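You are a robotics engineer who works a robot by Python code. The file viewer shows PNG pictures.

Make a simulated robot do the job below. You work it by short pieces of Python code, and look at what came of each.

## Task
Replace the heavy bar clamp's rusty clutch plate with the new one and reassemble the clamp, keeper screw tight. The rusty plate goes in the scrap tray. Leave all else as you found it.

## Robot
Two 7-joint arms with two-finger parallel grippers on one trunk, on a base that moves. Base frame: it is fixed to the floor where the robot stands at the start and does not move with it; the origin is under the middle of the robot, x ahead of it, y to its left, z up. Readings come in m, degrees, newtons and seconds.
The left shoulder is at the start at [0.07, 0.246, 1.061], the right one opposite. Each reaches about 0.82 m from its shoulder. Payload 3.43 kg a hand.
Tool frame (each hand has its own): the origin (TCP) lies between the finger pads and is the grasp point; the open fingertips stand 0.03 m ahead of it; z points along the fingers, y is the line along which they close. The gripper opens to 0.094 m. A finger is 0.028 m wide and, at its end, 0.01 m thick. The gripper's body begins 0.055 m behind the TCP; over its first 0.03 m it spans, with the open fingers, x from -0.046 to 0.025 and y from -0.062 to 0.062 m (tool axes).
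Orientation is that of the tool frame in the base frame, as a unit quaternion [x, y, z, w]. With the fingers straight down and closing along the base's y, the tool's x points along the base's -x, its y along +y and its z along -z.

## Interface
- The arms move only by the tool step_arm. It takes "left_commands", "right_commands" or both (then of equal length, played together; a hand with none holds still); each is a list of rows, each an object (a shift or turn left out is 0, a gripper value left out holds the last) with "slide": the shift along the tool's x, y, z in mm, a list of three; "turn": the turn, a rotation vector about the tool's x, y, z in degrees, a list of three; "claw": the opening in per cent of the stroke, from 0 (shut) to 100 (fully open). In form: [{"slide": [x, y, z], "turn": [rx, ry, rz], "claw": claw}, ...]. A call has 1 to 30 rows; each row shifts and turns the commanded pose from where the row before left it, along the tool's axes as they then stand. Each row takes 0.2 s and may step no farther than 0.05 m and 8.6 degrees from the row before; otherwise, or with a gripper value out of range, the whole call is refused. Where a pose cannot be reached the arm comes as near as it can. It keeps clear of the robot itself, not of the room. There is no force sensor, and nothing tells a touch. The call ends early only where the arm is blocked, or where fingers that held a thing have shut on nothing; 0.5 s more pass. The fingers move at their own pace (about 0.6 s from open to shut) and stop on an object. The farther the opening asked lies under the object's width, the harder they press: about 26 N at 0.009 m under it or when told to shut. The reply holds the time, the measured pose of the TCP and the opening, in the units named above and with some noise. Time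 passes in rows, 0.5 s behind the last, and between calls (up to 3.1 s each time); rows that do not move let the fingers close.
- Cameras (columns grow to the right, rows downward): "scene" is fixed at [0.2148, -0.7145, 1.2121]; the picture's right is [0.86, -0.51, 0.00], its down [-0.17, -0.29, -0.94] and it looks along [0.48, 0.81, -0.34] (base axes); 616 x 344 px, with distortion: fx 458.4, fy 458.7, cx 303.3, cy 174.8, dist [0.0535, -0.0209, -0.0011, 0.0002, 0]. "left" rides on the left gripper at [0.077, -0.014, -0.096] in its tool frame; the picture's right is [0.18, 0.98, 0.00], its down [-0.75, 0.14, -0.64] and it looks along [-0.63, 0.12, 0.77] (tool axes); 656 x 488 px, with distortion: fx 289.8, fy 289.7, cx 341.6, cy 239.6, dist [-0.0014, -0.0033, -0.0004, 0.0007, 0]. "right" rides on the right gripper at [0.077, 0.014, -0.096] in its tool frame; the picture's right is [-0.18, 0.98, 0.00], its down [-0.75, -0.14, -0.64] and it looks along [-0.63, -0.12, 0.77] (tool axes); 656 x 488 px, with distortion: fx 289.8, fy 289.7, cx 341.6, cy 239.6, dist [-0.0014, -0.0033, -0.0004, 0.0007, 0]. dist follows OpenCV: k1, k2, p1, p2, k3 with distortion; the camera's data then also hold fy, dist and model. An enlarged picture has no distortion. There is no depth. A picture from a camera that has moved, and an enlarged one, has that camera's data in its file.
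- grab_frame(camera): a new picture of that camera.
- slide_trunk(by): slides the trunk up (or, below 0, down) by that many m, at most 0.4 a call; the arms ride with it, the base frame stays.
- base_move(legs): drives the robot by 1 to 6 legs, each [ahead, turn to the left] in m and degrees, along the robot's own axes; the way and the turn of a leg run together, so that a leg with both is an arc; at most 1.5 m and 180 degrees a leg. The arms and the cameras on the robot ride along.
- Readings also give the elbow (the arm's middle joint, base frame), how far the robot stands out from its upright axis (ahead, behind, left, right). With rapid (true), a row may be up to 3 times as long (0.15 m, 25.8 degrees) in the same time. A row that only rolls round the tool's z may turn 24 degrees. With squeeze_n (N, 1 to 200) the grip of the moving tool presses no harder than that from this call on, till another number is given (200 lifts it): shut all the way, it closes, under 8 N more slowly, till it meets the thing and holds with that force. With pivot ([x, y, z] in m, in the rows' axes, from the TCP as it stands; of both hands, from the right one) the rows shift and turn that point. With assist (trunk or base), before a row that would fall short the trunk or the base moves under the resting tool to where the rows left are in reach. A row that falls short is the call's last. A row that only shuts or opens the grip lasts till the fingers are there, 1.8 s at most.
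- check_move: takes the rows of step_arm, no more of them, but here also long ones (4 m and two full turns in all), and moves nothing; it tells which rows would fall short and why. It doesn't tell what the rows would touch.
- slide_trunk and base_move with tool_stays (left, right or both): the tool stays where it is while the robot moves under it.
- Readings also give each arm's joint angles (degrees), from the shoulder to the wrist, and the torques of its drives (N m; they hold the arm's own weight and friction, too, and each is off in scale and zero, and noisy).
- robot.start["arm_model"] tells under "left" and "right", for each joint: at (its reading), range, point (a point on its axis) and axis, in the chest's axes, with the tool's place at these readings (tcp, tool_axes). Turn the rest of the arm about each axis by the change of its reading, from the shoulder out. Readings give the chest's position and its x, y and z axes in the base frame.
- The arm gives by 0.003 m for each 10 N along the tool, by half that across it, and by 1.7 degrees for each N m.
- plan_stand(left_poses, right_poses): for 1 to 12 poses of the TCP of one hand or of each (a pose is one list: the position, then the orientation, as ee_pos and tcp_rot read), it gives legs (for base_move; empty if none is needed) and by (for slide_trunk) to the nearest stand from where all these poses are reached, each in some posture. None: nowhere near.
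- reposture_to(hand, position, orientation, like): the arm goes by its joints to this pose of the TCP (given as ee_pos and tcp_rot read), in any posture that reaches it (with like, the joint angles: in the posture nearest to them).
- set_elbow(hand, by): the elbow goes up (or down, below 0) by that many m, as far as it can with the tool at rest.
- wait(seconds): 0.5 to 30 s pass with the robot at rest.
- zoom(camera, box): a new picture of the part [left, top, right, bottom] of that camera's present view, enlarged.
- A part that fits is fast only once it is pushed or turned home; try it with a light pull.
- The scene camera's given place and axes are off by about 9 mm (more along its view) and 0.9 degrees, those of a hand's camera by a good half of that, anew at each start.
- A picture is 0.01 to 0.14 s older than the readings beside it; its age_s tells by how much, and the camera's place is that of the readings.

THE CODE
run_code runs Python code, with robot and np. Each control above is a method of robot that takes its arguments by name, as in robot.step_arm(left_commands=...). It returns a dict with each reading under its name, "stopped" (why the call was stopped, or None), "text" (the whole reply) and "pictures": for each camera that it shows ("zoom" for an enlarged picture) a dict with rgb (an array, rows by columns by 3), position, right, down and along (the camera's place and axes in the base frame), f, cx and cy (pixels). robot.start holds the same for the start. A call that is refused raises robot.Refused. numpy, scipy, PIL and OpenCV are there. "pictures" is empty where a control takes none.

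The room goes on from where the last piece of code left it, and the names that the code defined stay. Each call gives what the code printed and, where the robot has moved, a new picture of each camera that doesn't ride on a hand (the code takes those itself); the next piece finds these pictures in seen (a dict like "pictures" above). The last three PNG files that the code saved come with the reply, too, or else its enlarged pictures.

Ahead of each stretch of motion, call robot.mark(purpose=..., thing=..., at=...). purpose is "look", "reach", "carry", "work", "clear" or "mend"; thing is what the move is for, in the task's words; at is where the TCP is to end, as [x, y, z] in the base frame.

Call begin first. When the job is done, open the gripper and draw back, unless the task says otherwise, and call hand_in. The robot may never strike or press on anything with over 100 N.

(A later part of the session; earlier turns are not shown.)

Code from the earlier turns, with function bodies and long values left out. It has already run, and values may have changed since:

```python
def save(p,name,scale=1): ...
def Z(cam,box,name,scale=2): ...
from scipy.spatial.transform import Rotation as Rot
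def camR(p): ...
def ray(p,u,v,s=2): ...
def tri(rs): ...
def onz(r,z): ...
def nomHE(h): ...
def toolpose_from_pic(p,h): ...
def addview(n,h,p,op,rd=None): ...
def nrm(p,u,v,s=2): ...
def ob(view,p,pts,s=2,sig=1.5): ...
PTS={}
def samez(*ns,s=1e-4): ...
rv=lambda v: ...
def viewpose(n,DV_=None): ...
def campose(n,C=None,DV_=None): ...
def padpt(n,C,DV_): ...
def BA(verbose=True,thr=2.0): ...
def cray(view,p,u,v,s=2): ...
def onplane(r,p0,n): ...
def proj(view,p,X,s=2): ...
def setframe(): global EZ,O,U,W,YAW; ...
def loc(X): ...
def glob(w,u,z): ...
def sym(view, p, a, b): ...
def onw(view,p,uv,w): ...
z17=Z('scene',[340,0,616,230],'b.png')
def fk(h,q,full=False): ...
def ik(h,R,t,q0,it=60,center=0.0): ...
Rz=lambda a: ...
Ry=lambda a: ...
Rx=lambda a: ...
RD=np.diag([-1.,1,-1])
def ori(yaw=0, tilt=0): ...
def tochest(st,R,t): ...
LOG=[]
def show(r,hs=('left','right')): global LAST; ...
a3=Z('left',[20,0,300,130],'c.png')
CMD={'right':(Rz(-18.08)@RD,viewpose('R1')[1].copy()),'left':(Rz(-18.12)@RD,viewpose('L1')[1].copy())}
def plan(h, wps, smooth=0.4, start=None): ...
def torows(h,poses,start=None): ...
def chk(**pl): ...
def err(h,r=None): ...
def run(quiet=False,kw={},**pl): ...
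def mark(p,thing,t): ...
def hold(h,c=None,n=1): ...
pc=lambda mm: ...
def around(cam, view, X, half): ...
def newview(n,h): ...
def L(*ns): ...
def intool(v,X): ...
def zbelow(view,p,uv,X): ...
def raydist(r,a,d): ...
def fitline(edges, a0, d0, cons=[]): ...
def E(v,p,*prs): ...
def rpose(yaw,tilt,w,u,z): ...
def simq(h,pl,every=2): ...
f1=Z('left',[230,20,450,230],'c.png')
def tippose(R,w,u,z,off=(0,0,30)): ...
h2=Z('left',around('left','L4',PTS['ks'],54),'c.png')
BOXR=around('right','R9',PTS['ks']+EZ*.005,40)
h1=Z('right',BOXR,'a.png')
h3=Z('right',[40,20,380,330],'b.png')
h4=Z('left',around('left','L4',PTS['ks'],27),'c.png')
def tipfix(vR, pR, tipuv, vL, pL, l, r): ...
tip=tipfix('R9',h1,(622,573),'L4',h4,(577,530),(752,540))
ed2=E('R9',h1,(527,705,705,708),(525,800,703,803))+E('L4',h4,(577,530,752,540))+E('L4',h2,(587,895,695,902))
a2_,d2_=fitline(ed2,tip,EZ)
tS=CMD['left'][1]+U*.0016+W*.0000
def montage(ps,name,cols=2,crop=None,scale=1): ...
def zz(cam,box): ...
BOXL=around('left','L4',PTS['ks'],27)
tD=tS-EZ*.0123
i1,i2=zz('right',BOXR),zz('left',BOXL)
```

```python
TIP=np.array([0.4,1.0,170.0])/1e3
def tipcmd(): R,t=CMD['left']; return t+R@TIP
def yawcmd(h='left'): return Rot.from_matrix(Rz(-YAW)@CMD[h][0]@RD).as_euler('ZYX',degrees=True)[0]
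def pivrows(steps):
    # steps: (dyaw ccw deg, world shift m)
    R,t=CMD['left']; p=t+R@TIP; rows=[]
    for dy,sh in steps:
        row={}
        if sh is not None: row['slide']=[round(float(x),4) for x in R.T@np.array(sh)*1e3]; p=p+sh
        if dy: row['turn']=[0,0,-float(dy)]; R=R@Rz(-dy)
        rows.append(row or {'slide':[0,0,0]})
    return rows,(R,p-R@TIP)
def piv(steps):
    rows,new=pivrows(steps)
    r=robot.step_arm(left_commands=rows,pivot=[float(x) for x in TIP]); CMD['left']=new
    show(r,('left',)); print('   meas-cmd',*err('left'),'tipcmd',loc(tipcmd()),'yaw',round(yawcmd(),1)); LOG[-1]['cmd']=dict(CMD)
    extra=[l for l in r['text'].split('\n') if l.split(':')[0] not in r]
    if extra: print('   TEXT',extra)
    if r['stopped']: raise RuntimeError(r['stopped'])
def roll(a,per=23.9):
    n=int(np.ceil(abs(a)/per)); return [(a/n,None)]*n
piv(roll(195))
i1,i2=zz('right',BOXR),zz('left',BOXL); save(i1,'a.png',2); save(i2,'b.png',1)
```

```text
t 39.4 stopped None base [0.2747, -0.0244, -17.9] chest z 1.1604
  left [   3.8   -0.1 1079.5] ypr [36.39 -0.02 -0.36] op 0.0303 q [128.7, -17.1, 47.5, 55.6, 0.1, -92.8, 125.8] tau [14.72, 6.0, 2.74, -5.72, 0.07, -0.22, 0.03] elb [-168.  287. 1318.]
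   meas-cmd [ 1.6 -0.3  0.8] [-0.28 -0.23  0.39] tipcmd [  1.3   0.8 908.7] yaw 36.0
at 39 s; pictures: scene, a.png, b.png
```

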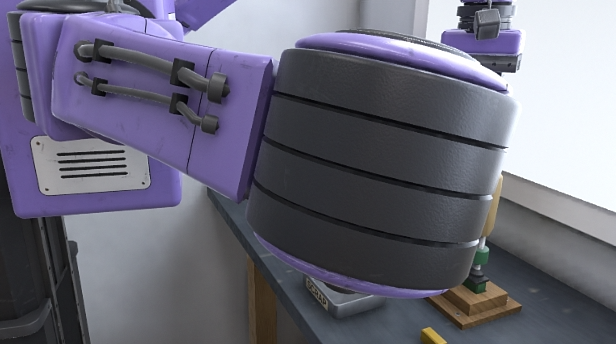

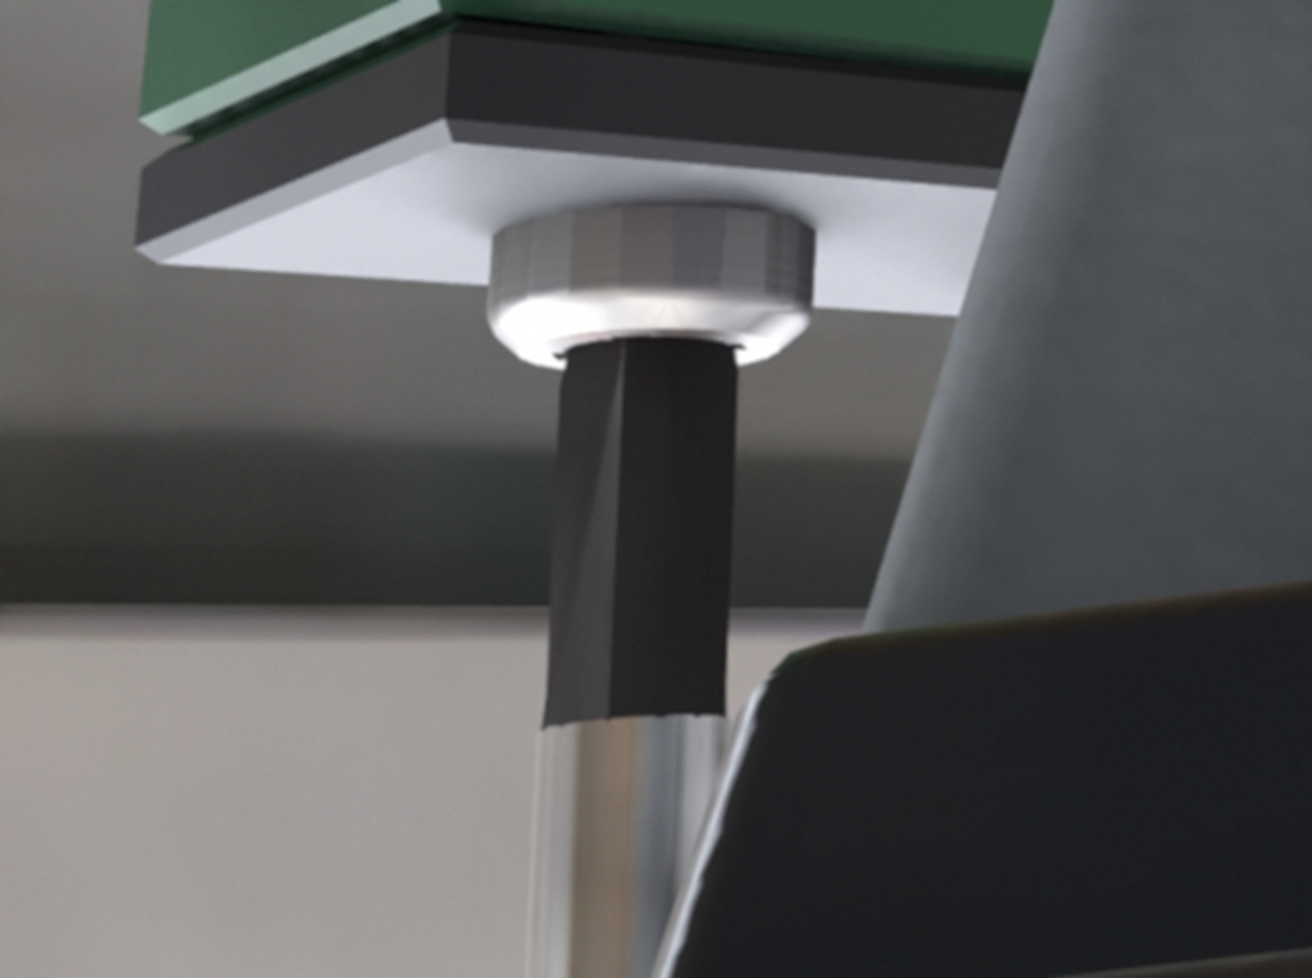

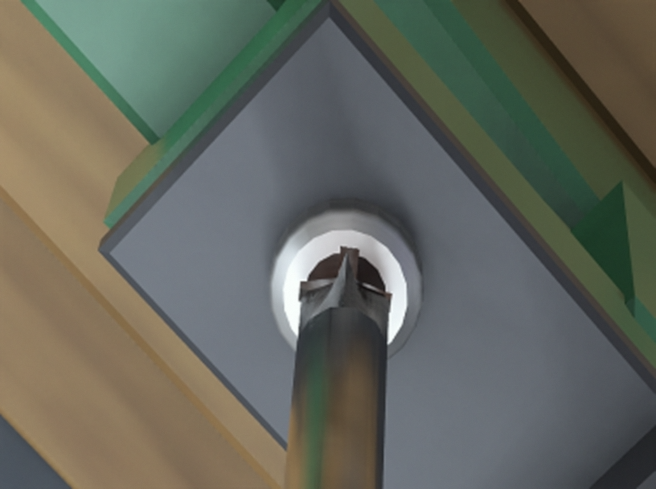

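```python
TURN=225
piv([(0,EZ*.004),(0,EZ*.004)]+roll(-270))
i1,i2=zz('right',BOXR),zz('left',BOXL); save(i1,'a.png',2); save(i2,'b.png',2)
```

```text
t 42.8 stopped None base [0.2747, -0.0244, -17.9] chest z 1.1608
  left [   2.8    1.1 1086.5] ypr [126.01  -0.16  -0.04] op 0.0303 q [95.7, -8.7, 104.3, 54.9, -45.0, -131.5, -110.1] tau [19.49, 1.82, 7.11, 1.17, 0.05, -0.13, 0.02] elb [-102.  306. 1200.]
   meas-cmd [ 0.9 -0.6 -0.2] [0.15 0.06 0.01] tipcmd [  1.3   0.8 916.7] yaw 126.0
at 43 s; pictures: scene, a.png, b.png
```

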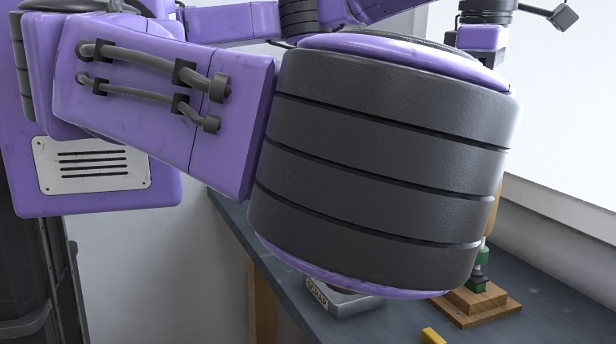

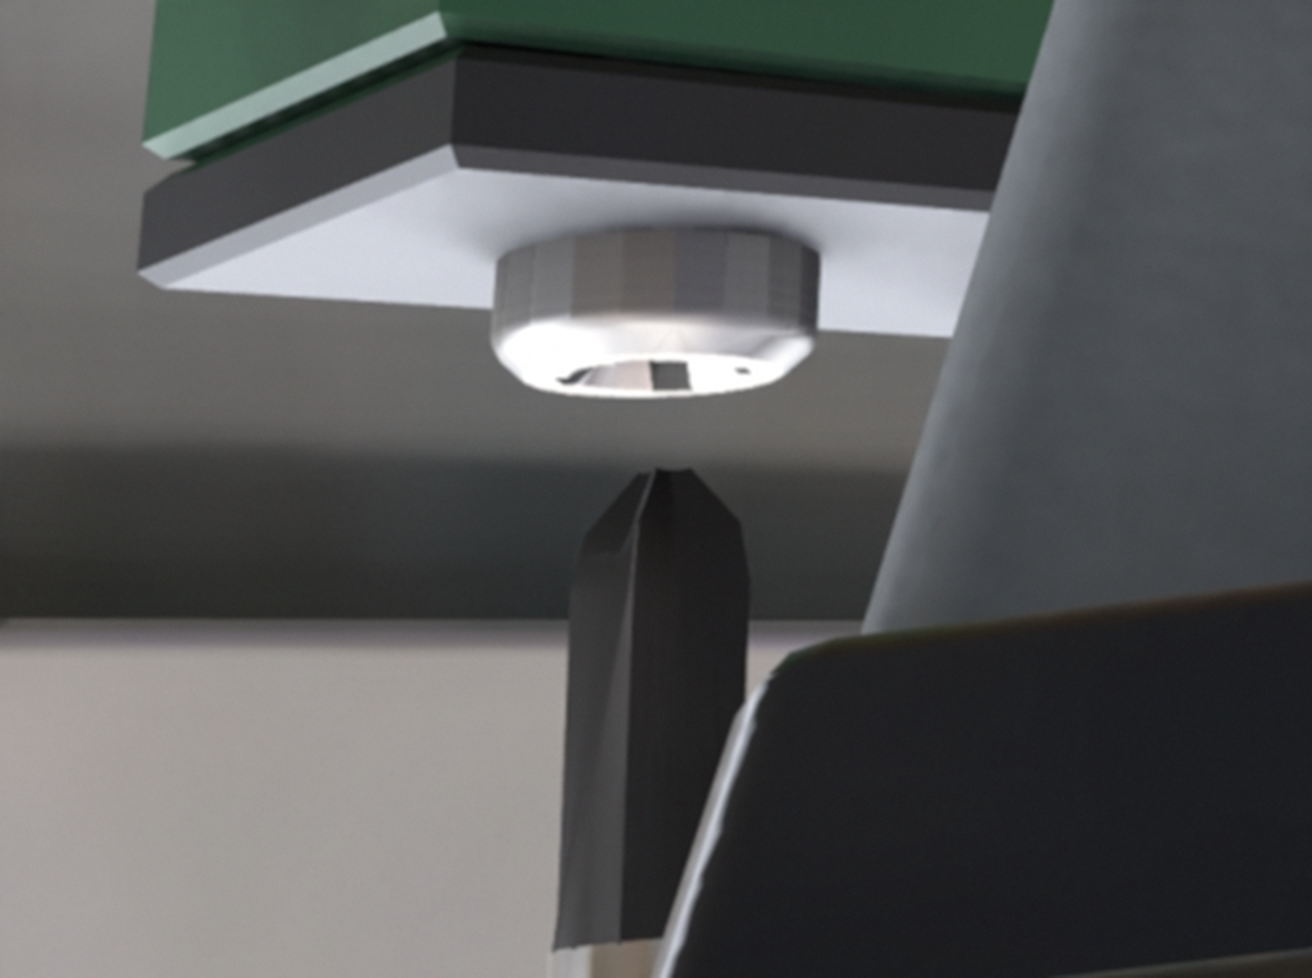

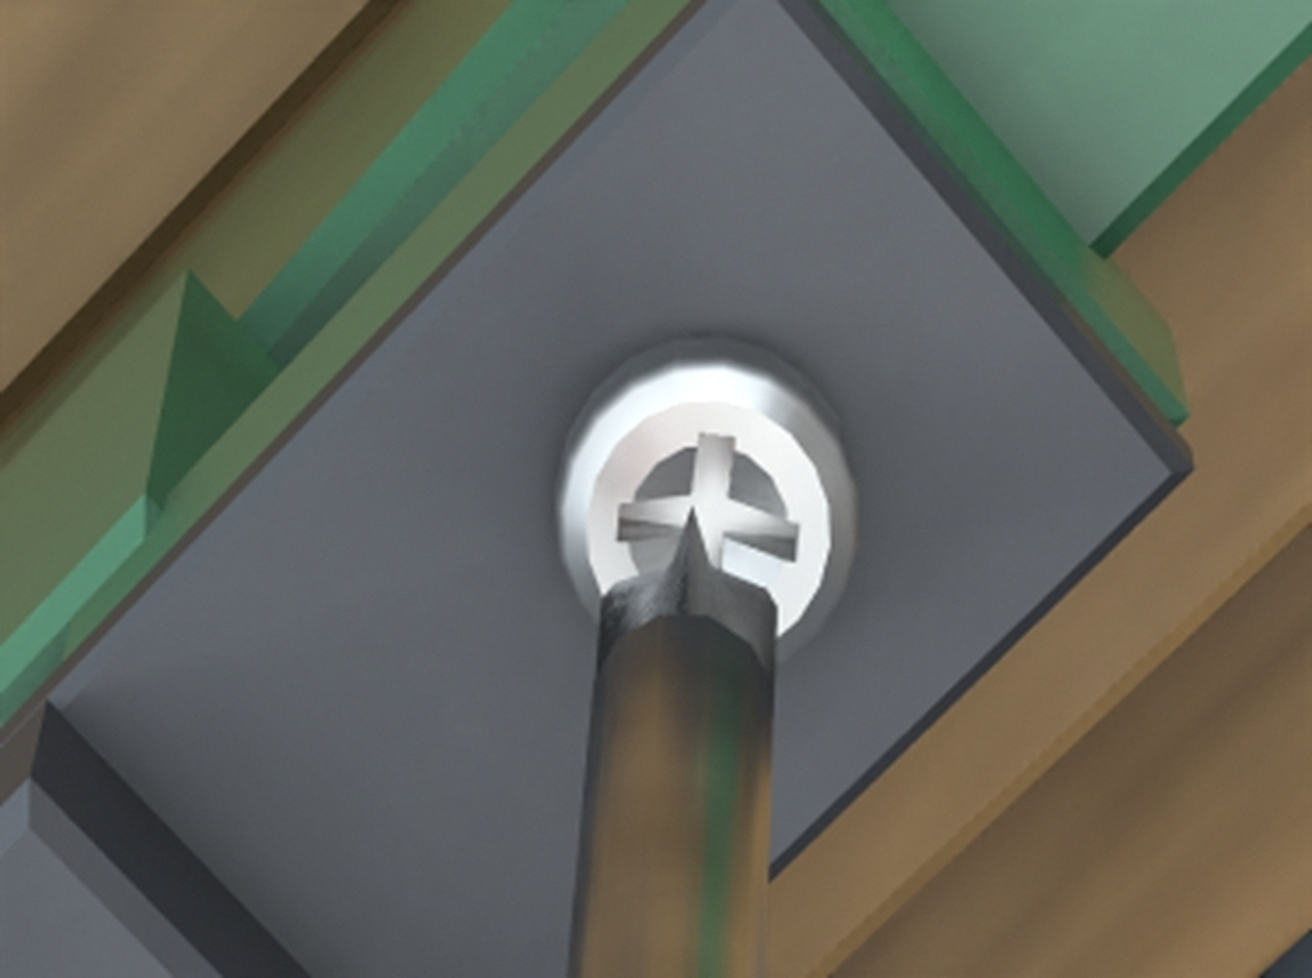

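```python
SH=[]
def shot(n=None):
    i1,i2=zz('right',BOXR),zz('left',BOXL); SH.append((TURN,i1,i2)); return [i1,i2]
piv([(0,-EZ*.0045+W*.0002-U*.0003),(0,-EZ*.003)]+roll(270)); TURN+=270
montage(shot(),'a.png')
```

```text
t 46.2 stopped None base [0.2747, -0.0244, -17.9] chest z 1.1601
  left [   5.    -0.3 1081.2] ypr [36.17 -0.06  0.22] op 0.0303 q [127.2, -16.9, 49.3, 54.0, -1.2, -95.0, 127.2] tau [14.99, 6.09, 2.68, -5.97, -0.03, 0.08, 0.06] elb [-162.  287. 1309.]
   meas-cmd [ 2.6 -0.2  2. ] [0.21 0.08 0.17] tipcmd [  1.5   0.5 909.2] yaw 36.0
at 46 s; pictures: scene, a.png
```

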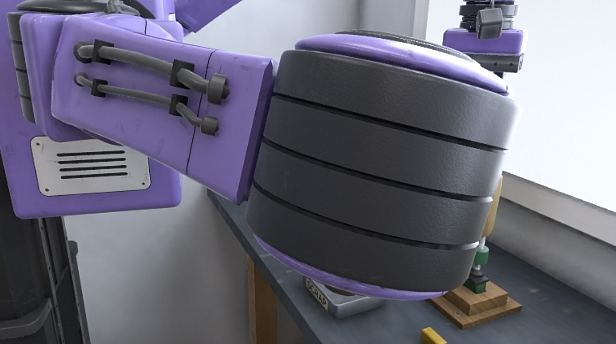

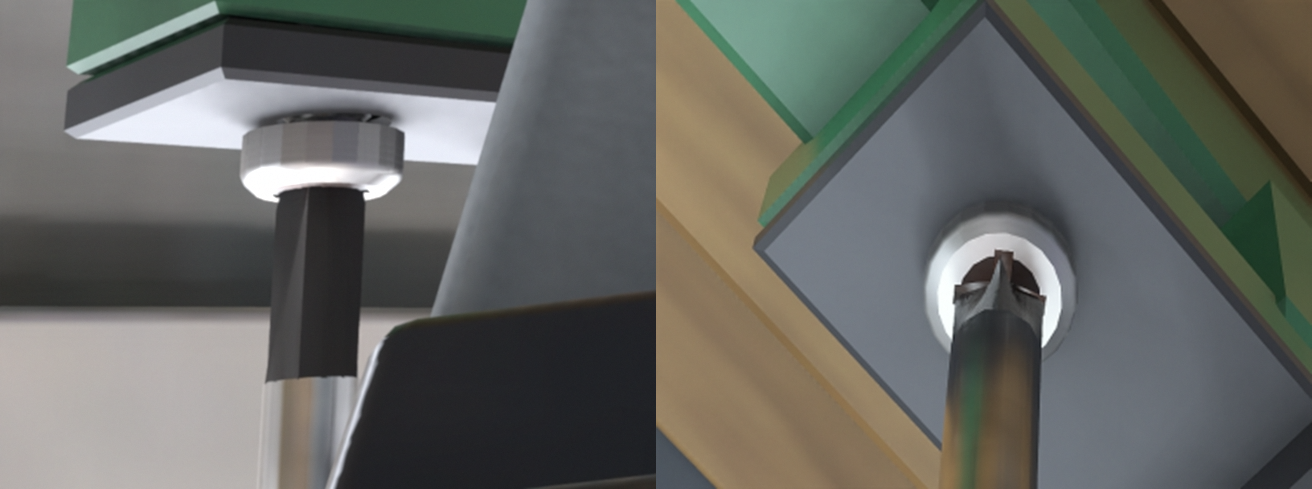

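```python
UP=[(0,EZ*.004),(0,EZ*.0035)]
def DOWN(d): return [(0,-EZ*(d-2.5)/1e3),(0,-EZ*.0025)]
ims=[]
piv(UP+roll(-270)+DOWN(6.75)+roll(270)+UP); TURN+=270; ims+=shot()
piv(roll(-270)+DOWN(6.75)+roll(270)+UP); TURN+=270; ims+=shot()
montage(ims,'a.png')
```

```text
t 52.9 stopped None base [0.2747, -0.0244, -17.9] chest z 1.16
  left [   4.6    0.2 1086.2] ypr [35.81 -0.25  0.05] op 0.0303 q [127.7, -16.2, 50.3, 54.5, -1.8, -95.5, 127.5] tau [17.21, 6.55, 3.89, -7.12, 0.11, -0.1, 0.0] elb [-165.  289. 1309.]
   meas-cmd [ 2.1  0.2 -1.3] [ 0.19 -0.17 -0.19] tipcmd [  1.5   0.5 917.5] yaw 36.0
t 59.0 stopped None base [0.2747, -0.0244, -17.9] chest z 1.1605
  left [   3.4   -0.9 1088.7] ypr [35.92  0.17 -0.19] op 0.0303 q [128.2, -16.2, 49.8, 54.9, -1.2, -95.0, 127.1] tau [17.28, 6.69, 3.99, -7.32, 0.05, -0.11, 0.02] elb [-164.  288. 1314.]
   meas-cmd [ 0.9 -0.8  0.5] [-0.26  0.02 -0.08] tipcmd [  1.5   0.5 918.2] yaw 36.0
at 59 s; pictures: scene, a.png
```

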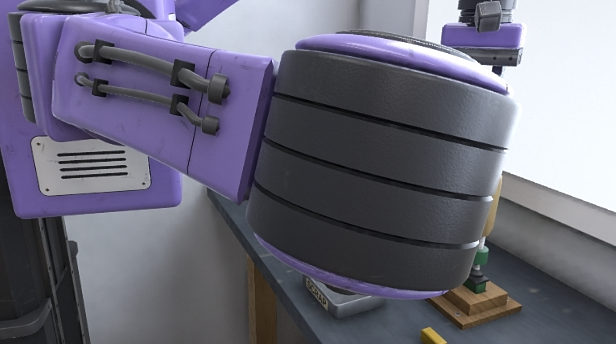

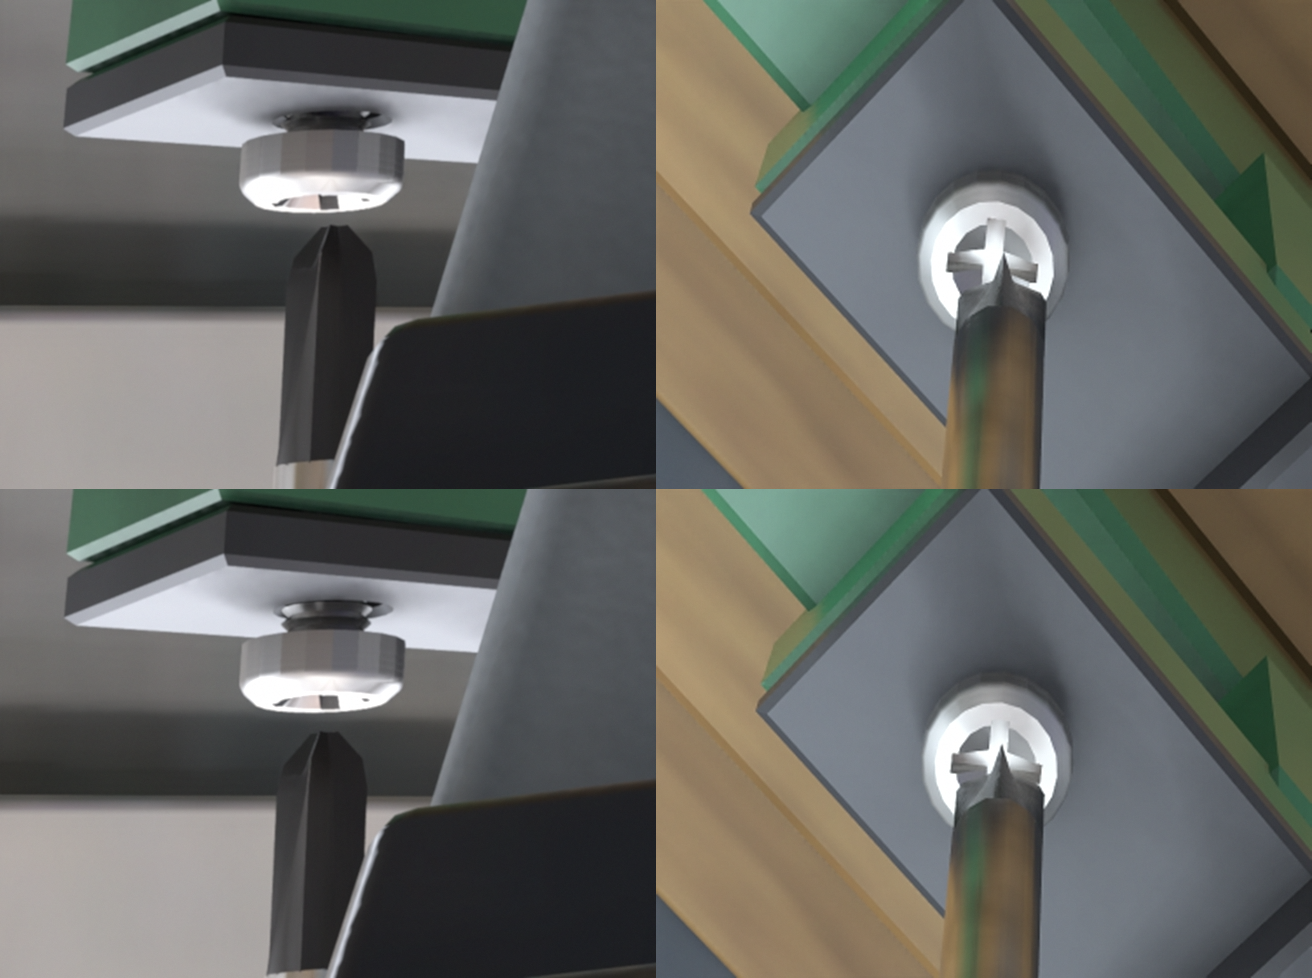

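```python
def headrow(p):
    im=p['rgb'].astype(int); m=(im.min(2)>225)[:,235:400]; m[:150]=False; m[296:]=False
    rows=np.where(m.sum(1)>12)[0]; return rows.max() if len(rows) else -1
print([headrow(s[1]) for s in SH])
UP=[(0,EZ*.0045),(0,EZ*.0035)]
ims=[]; dn=6.75
for k in range(2):
    h0=headrow(SH[-1][1])
    piv(roll(-270)+DOWN(dn)+roll(270)+UP); TURN+=270; ims+=shot(); dn=7.25
    h1_=headrow(SH[-1][1]); print('rise px',h1_-h0)
    if not 8<=h1_-h0<=14: break
montage(ims,'a.png')
```

```text
[np.int64(199), np.int64(211), np.int64(222)]
t 65.1 stopped None base [0.2747, -0.0244, -17.9] chest z 1.1624
  left [   4.7   -0.4 1090.4] ypr [35.92  0.17 -0.19] op 0.0303 q [127.5, -15.8, 50.7, 54.5, -2.1, -95.6, 127.7] tau [17.49, 6.81, 4.12, -7.19, 0.1, -0.1, -0.01] elb [-162.  292. 1313.]
   meas-cmd [ 2.3 -0.3  0.9] [-0.26  0.02 -0.08] tipcmd [  1.5   0.5 919.5] yaw 36.0
rise px 13
t 71.1 stopped None base [0.2747, -0.0244, -17.9] chest z 1.1622
  left [   4.2   -0.2 1090.7] ypr [36.28 -0.05 -0.25] op 0.0303 q [126.8, -15.0, 52.5, 54.8, -4.2, -96.2, 129.1] tau [17.74, 6.41, 4.31, -6.95, 0.03, -0.11, -0.02] elb [-158.  293. 1307.]
   meas-cmd [ 1.8 -0.1  0.5] [-0.17 -0.19  0.28] tipcmd [  1.5   0.5 920.2] yaw 36.0
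rise px 12
at 71 s; pictures: scene, a.png
```

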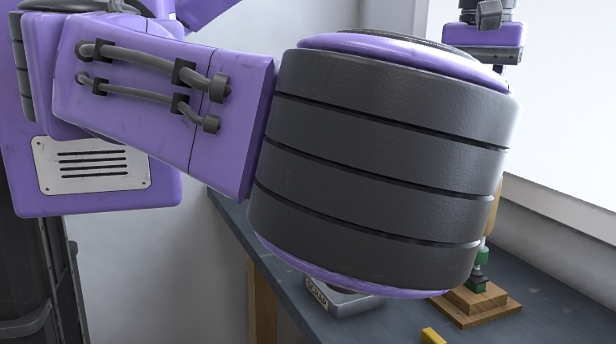

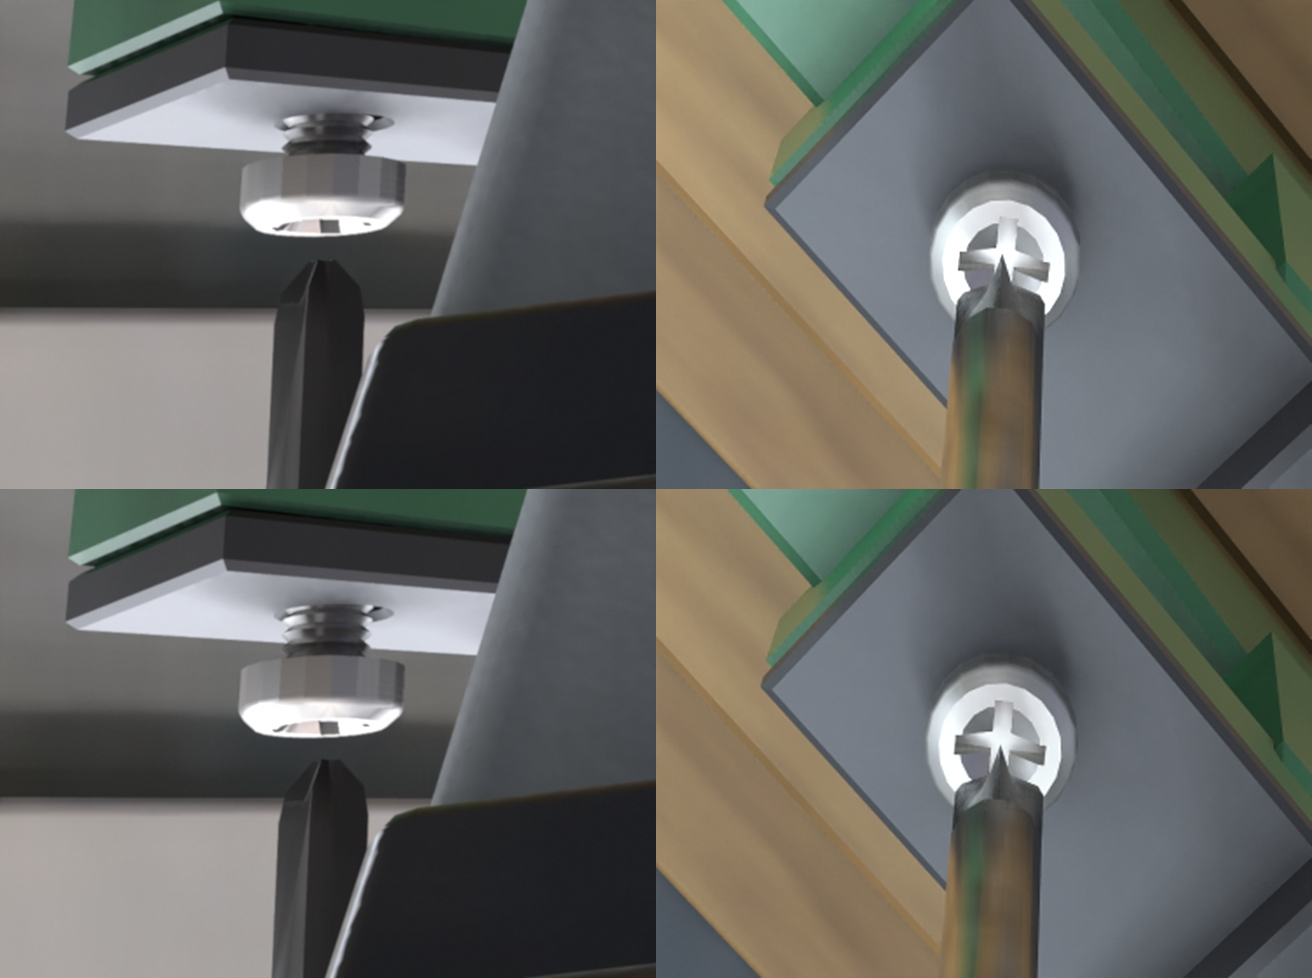

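```python
def headrow(p):
    im=p['rgb'].astype(int); m=(im.min(2)>232)[:,235:400]; m[:150]=False
    rows=np.where(m.sum(1)>12)[0]; return rows.max() if len(rows) else -1
print([headrow(s[1]) for s in SH])
ims=[]
for k in range(2):
    h0=headrow(SH[-1][1])
    piv(roll(-270)+DOWN(dn)+roll(270)+UP); TURN+=270; ims+=shot()
    h1_=headrow(SH[-1][1]); print('rise px',h1_-h0)
    if not 8<=h1_-h0<=14: break
montage(ims,'a.png'); print(TURN)
```

```text
[np.int64(199), np.int64(211), np.int64(222), np.int64(234), np.int64(247)]
t 77.0 stopped None base [0.2747, -0.0244, -17.9] chest z 1.1609
  left [   3.5   -0.3 1090.2] ypr [36.06 -0.14  0.08] op 0.0303 q [126.2, -15.0, 53.5, 54.1, -4.8, -97.4, 129.9] tau [17.88, 7.32, 4.37, -6.95, 0.09, -0.11, -0.01] elb [-159.  294. 1309.]
   meas-cmd [ 1.1 -0.3 -0.8] [ 0.15 -0.07  0.06] tipcmd [  1.5   0.5 921. ] yaw 36.0
rise px 8
t 83.2 stopped None base [0.2747, -0.0244, -17.9] chest z 1.1607
  left [   3.8    1.  1092.5] ypr [36.06  0.06 -0.22] op 0.0303 q [125.9, -14.1, 54.7, 54.8, -6.3, -97.3, 130.5] tau [16.8, 6.3, 4.49, -6.82, 0.06, -0.11, -0.02] elb [-156.  300. 1308.]
   meas-cmd [1.3 1.1 0.8] [-0.21 -0.08  0.06] tipcmd [  1.5   0.5 921.7] yaw 36.0
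rise px -1
2115
at 83 s; pictures: scene, a.png
```

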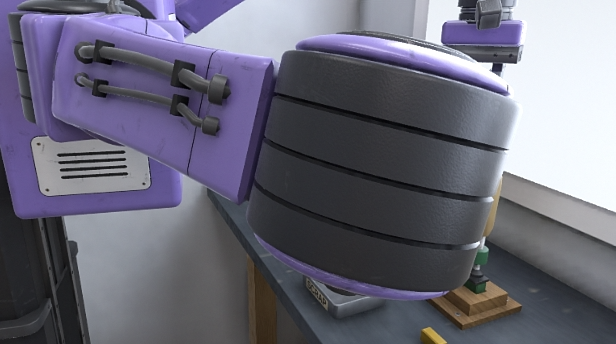

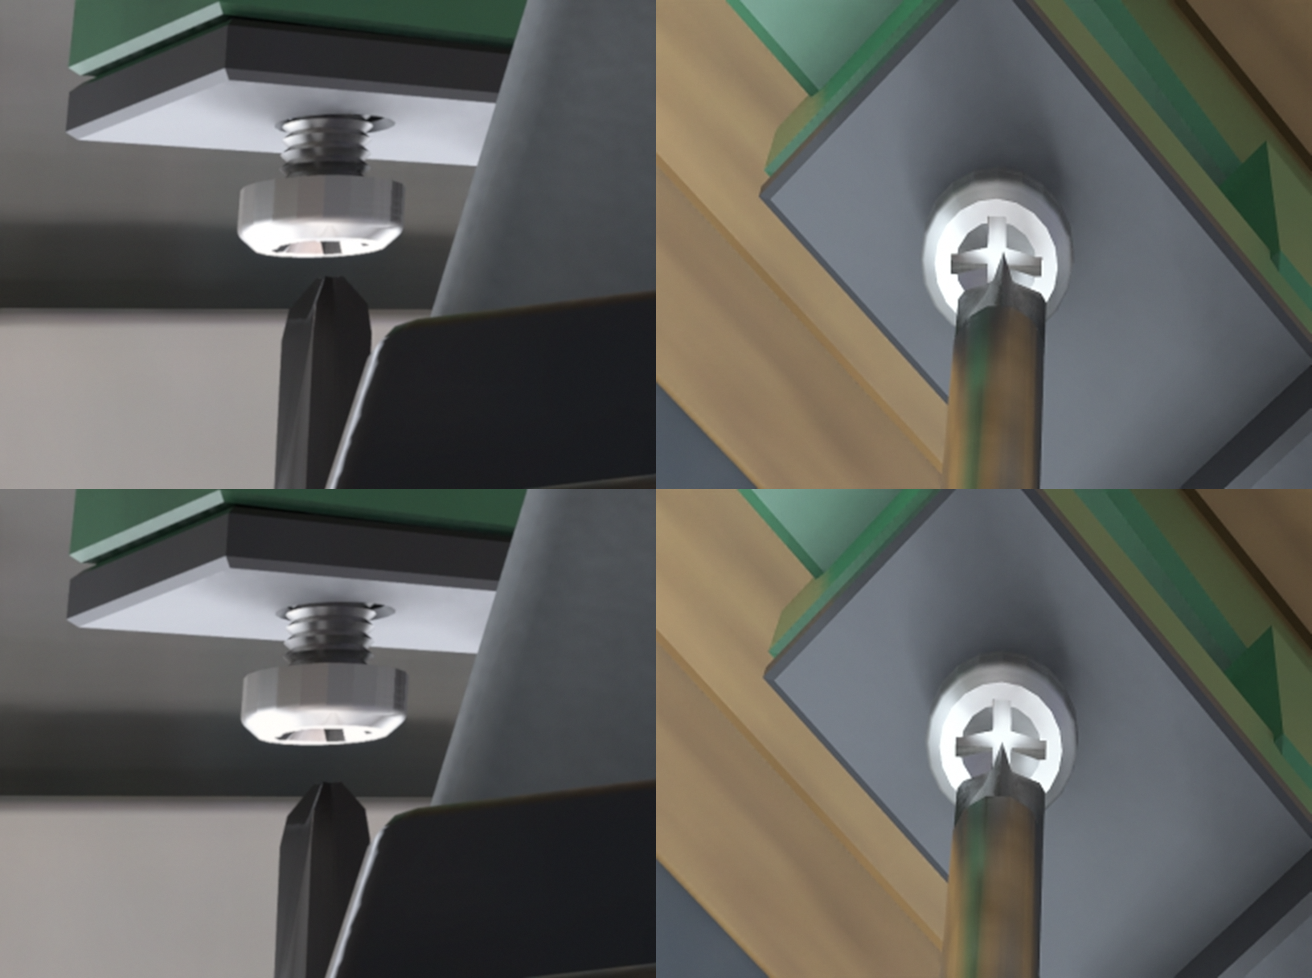

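```python
DRV=CMD['left']
PARK=glob(30,290,1200)
plL=plan('left',[(ori(30),glob(-25,12,1150),150),(ori(15),glob(-15,120,1200),220),(ori(-5),PARK,220)])
def corner(R,w,u,z): return R,glob(w,u,z)-R@np.array([14,0,30])/1e3
plR=hold('right',n=3)+plan('right',[(*corner(ori(30,33),-65,0,925),150),(*corner(ori(0,36),-10,0.8,928),120,pc(22))])
chk(left=plL,right=plR); simq('left',plL); simq('right',plR)
for R,t,c in plR[::2]: print([loc(t+R@(np.array(v)/1e3)).round(0) for v in[(-24,-52,-55),(-24,52,-55),(-46,17,-68),(-46,-17,-68),(-14,-22,30),(-14,22,30)]])
```

```text
13 rows: every row is in reach
0 [126. -14.  55.  54.  -5. -99. 131.] 0.0 elb [-158.  297. 1310.] tcp [  -1.    1. 1098.]
2 [ 132.  -10.   59.   60.   -3. -103.  129.] 0.0 elb [-167.  318. 1337.] tcp [ -20.   16. 1143.]
4 [ 138.    3.   61.   72.   -4. -105.  121.] 0.0 elb [-165.  384. 1366.] tcp [ -18.   82. 1183.]
6 [ 140.   17.   62.   83.   -7. -109.  110.] 0.0 elb [-163.  458. 1370.] tcp [  -3.  164. 1200.]
8 [ 140.   31.   62.   90.  -11. -114.   98.] 0.0 elb [-164.  527. 1353.] tcp [  19.  248. 1200.]
10 [ 140.   38.   61.   91.  -13. -117.   92.] 0.0 elb [-168.  556. 1340.] tcp [  30.  290. 1200.]
0 [ 88.  64.  75. 126. -81. -56.   5.] 0.0 elb [-368. -318. 1148.] tcp [-90.  -3. 905.]
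2 [ 88.  64.  75. 126. -81. -56.   5.] 0.0 elb [-368. -318. 1148.] tcp [-90.  -3. 905.]
4 [ 90.  65.  76. 128. -85. -56.  17.] 0.0 elb [-370. -319. 1153.] tcp [-85.  -3. 919.]
6 [ 93.  64.  76. 131. -93. -60.  41.] 0.0 elb [-367. -318. 1162.] tcp [-74.  -2. 946.]
8 [  95.   60.   77.  131. -101.  -66.   65.] 0.0 elb [-347. -310. 1168.] tcp [-54.  -1. 958.]
10 [  95.   53.   76.  128. -105.  -74.   87.] 0.0 elb [-315. -293. 1171.] tcp [-29.   0. 960.]
12 [  95.   49.   76.  125. -105.  -79.   97.] 0.0 elb [-299. -282. 1173.] tcp [-16.   1. 960.]
[array([-50., -36., 965.]), array([-138.,   19.,  965.]), array([-101.,   11.,  987.]), array([-72.,  -7., 987.]), array([-57.,   8., 886.]), array([-94.,  32., 886.])]
[array([-50., -36., 965.]), array([-138.,   19.,  965.]), array([-101.,   11.,  987.]), array([-72.,  -7., 987.]), array([-57.,   8., 886.]), array([-94.,  32., 886.])]
[array([-49., -41., 978.]), array([-130.,   24.,  978.]), array([ -95.,   12., 1001.]), array([ -69.,  -10., 1001.]), array([-50.,   4., 900.]), array([-84.,  32., 900.])]
[array([ -50.,  -50., 1005.]), array([-112.,   34., 1005.]), array([ -82.,   13., 1028.]), array([ -62.,  -14., 1028.]), array([-38.,  -4., 928.]), array([-64.,  32., 928.])]
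[array([ -45.,  -54., 1018.]), array([ -84.,   43., 1017.]), array([ -61.,   15., 1041.]), array([ -48.,  -17., 1041.]), array([-20., -11., 942.]), array([-36.,  29., 941.])]
[array([ -35.,  -53., 1019.]), array([ -48.,   50., 1018.]), array([ -33.,   17., 1042.]), array([ -29.,  -17., 1042.]), array([  2., -18., 944.]), array([ -3.,  26., 943.])]
[array([ -29.,  -51., 1019.]), array([ -29.,   53., 1019.]), array([ -19.,   18., 1043.]), array([ -19.,  -16., 1043.]), array([ 13., -21., 944.]), array([ 13.,  23., 944.])]
at 83 s; pictures: scene
```

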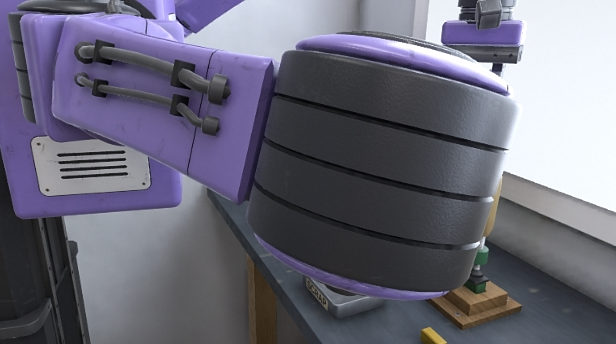

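```python
# window frame's inner edge: a level line along the wall, seen by two cameras
def line_wz(r1,r2):
    f=lambda r:(np.array([(r[0]-O)@W,0,r[0][2]]),np.array([r[1]@W,0,r[1][2]])/np.hypot(r[1]@W,r[1][2]))
    return (tri([f(r1),f(r2)])[0]*1e3).round(0)
print('pane edge',line_wz(cray('S',z17,900,515),cray('L1',a3,300,896)),'frame lower edge',line_wz(cray('S',z17,900,575),cray('L1',a3,300,833)))
R7,t7=viewpose('R7')
print('finger profile',[intool('R7',onplane(cray('L2',f1,*uv),t7-R7[:,0]*.014,R7[:,0])) for uv in[(227,575),(350,597),(490,617),(222,503)]])
PARK=glob(80,260,1268)
plL=plan('left',[(ori(30),glob(-25,12,1150),150),(ori(15),glob(0,130,1250),220),(ori(-5),PARK,220)])
plR=hold('right',n=3)+plan('right',[(*corner(ori(30,33),-65,0,925),150),(*corner(ori(0,36),-12,0.8,926),120)])
chk(left=plL,right=plR); simq('left',plL)
```

```text
pane edge [163.   0. 949.] frame lower edge [161.   0. 916.]
finger profile [array([-14.  , -29.26, -43.33]), array([-14.  , -29.08, -22.91]), array([-14.  , -27.97,   0.79]), array([-14.  , -17.18, -43.97])]
13 rows: every row is in reach
0 [126. -14.  55.  54.  -5. -99. 131.] 0.0 elb [-158.  297. 1309.] tcp [  -0.    1. 1098.]
2 [ 132.  -11.   59.   58.   -3. -103.  130.] 0.0 elb [-167.  314. 1335.] tcp [ -19.   13. 1141.]
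4 [ 137.   -2.   61.   65.   -1. -109.  124.] 0.0 elb [-168.  360. 1361.] tcp [ -14.   62. 1192.]
6 [ 140.    7.   63.   67.    2. -118.  117.] 0.0 elb [-170.  408. 1374.] tcp [   1.  124. 1241.]
8 [ 139.   16.   63.   67.    0. -125.  106.] 0.0 elb [-160.  450. 1367.] tcp [  38.  191. 1258.]
10 [ 137.   22.   65.   64.   -1. -132.   94.] 0.0 elb [-150.  478. 1354.] tcp [  75.  251. 1267.]
11 [ 136.   22.   65.   63.   -1. -133.   92.] 0.0 elb [-149.  481. 1352.] tcp [  80.  260. 1268.]
at 83 s; pictures: scene
```

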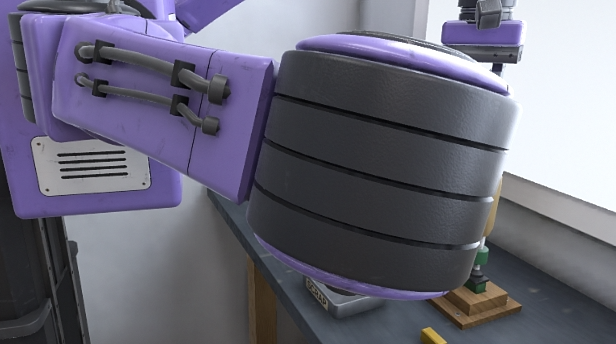

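```python
PARK=glob(70,255,1268)
plL=plan('left',[(ori(30),glob(-25,12,1150),150),(ori(15),glob(0,130,1250),220),(ori(-5),PARK,220)])
mark('reach','keeper screw',corner(ori(0,36),1,0.4,911)[1])
run(left=plL,right=plR)
p=newview('R10','right'); save(p,'a.png',2)
j1=Z('right',[260,110,400,215],'b.png')
p=newview('L5','left'); save(p,'c.png',1)
```

```text
t 86.3 stopped None base [0.2747, -0.0244, -17.9] chest z 1.1609
  left [  71.6  257.4 1268. ] ypr [-5.21 -0.14 -0.22] op 0.0303 q [138.0, 23.5, 63.5, 66.4, -1.4, -130.8, 92.0] tau [16.19, 0.35, 6.18, -5.0, 0.01, 0.0, 0.0] elb [-155.  486. 1357.]
  right [-16.6   0.8 958.7] ypr [ -0.1  -36.18  -0.09] op 0.0168 q [95.6, 48.6, 75.5, 125.1, -106.1, -78.6, 97.5] tau [14.38, -0.69, 8.42, 0.48, -0.55, -0.05, 0.01] elb [-297. -283. 1175.]
   meas-cmd left [ 1.6  2.4 -0. ] [-0.23 -0.12 -0.21] cmd [  70.  255. 1268.]
   meas-cmd right [ 1.7 -0.   0.2] [-0.07 -0.18 -0.15] cmd [-18.3   0.8 958.5]
   pic-cmd R10 [1.8 0.7 0.3] [ 0.04 -0.04 -0.05]
b.png 4.65 times; it has an f, cx and cy of its own 1348.3 382.3 603.2
   pic-cmd L5 [ 1.4  1.9 -1.1] [-0.2  -0.07 -0.01]
at 86 s; pictures: scene, a.png, b.png, c.png
```

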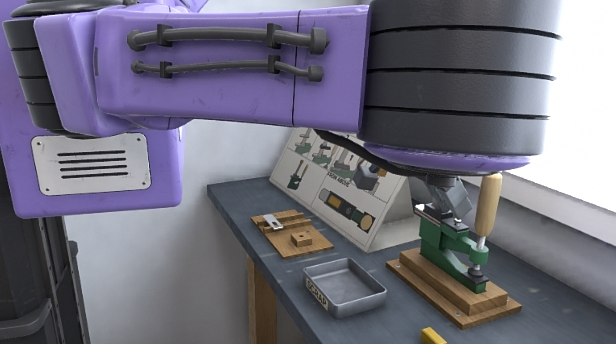

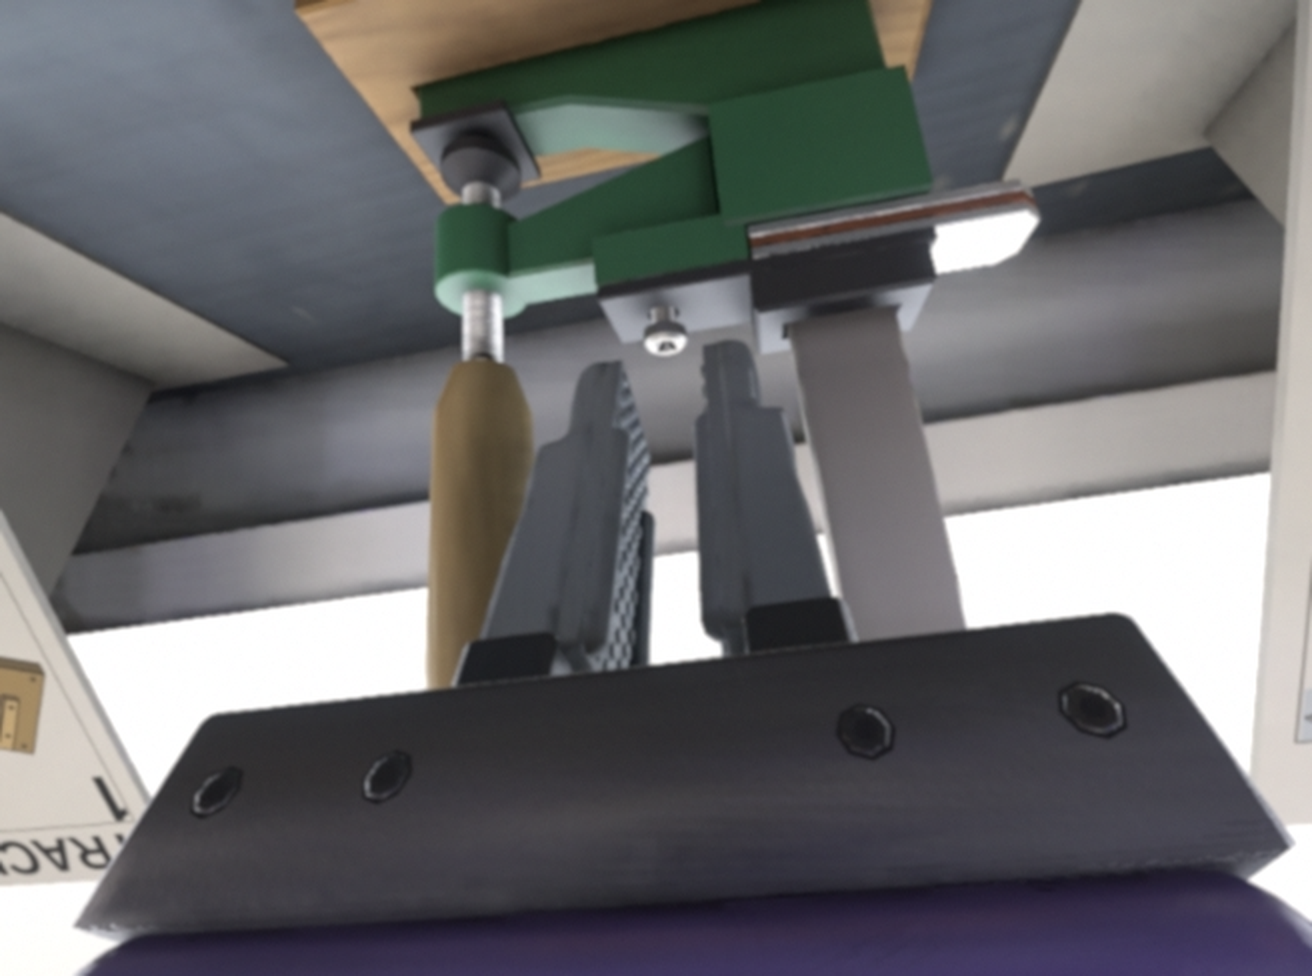

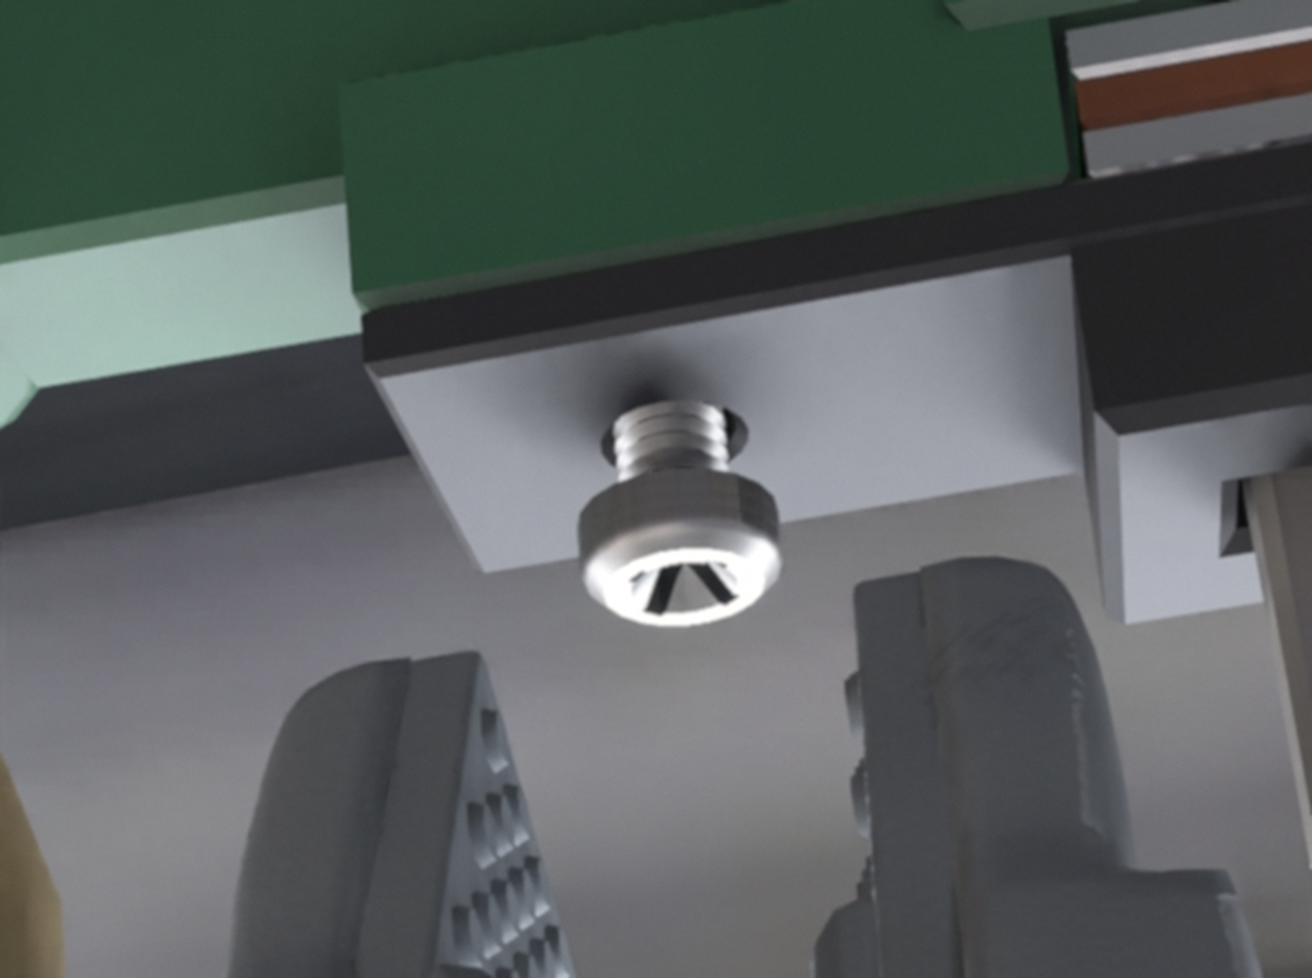

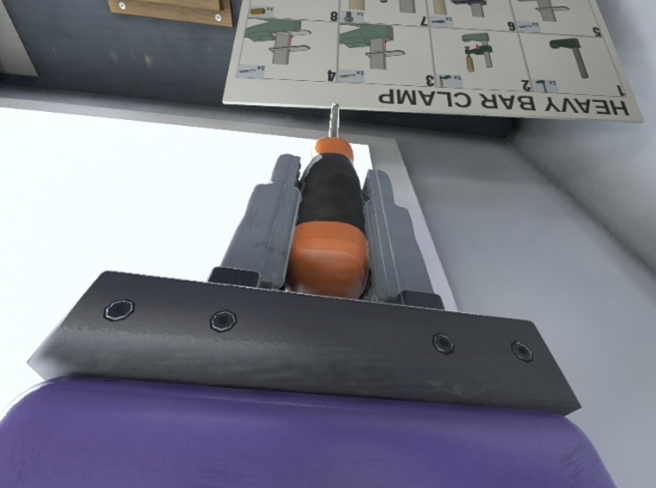

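```python
j2=Z('scene',[400,188,502,245],'a.png')
j3=Z('right',[345,25,535,165],'b.png')
```

```text
a.png 6.10 times; it has an f, cx and cy of its own 2796.6 -586.5 -80.5
b.png 3.44 times; it has an f, cx and cy of its own 997.8 -11.4 743.2
at 86 s; pictures: a.png, b.png
```

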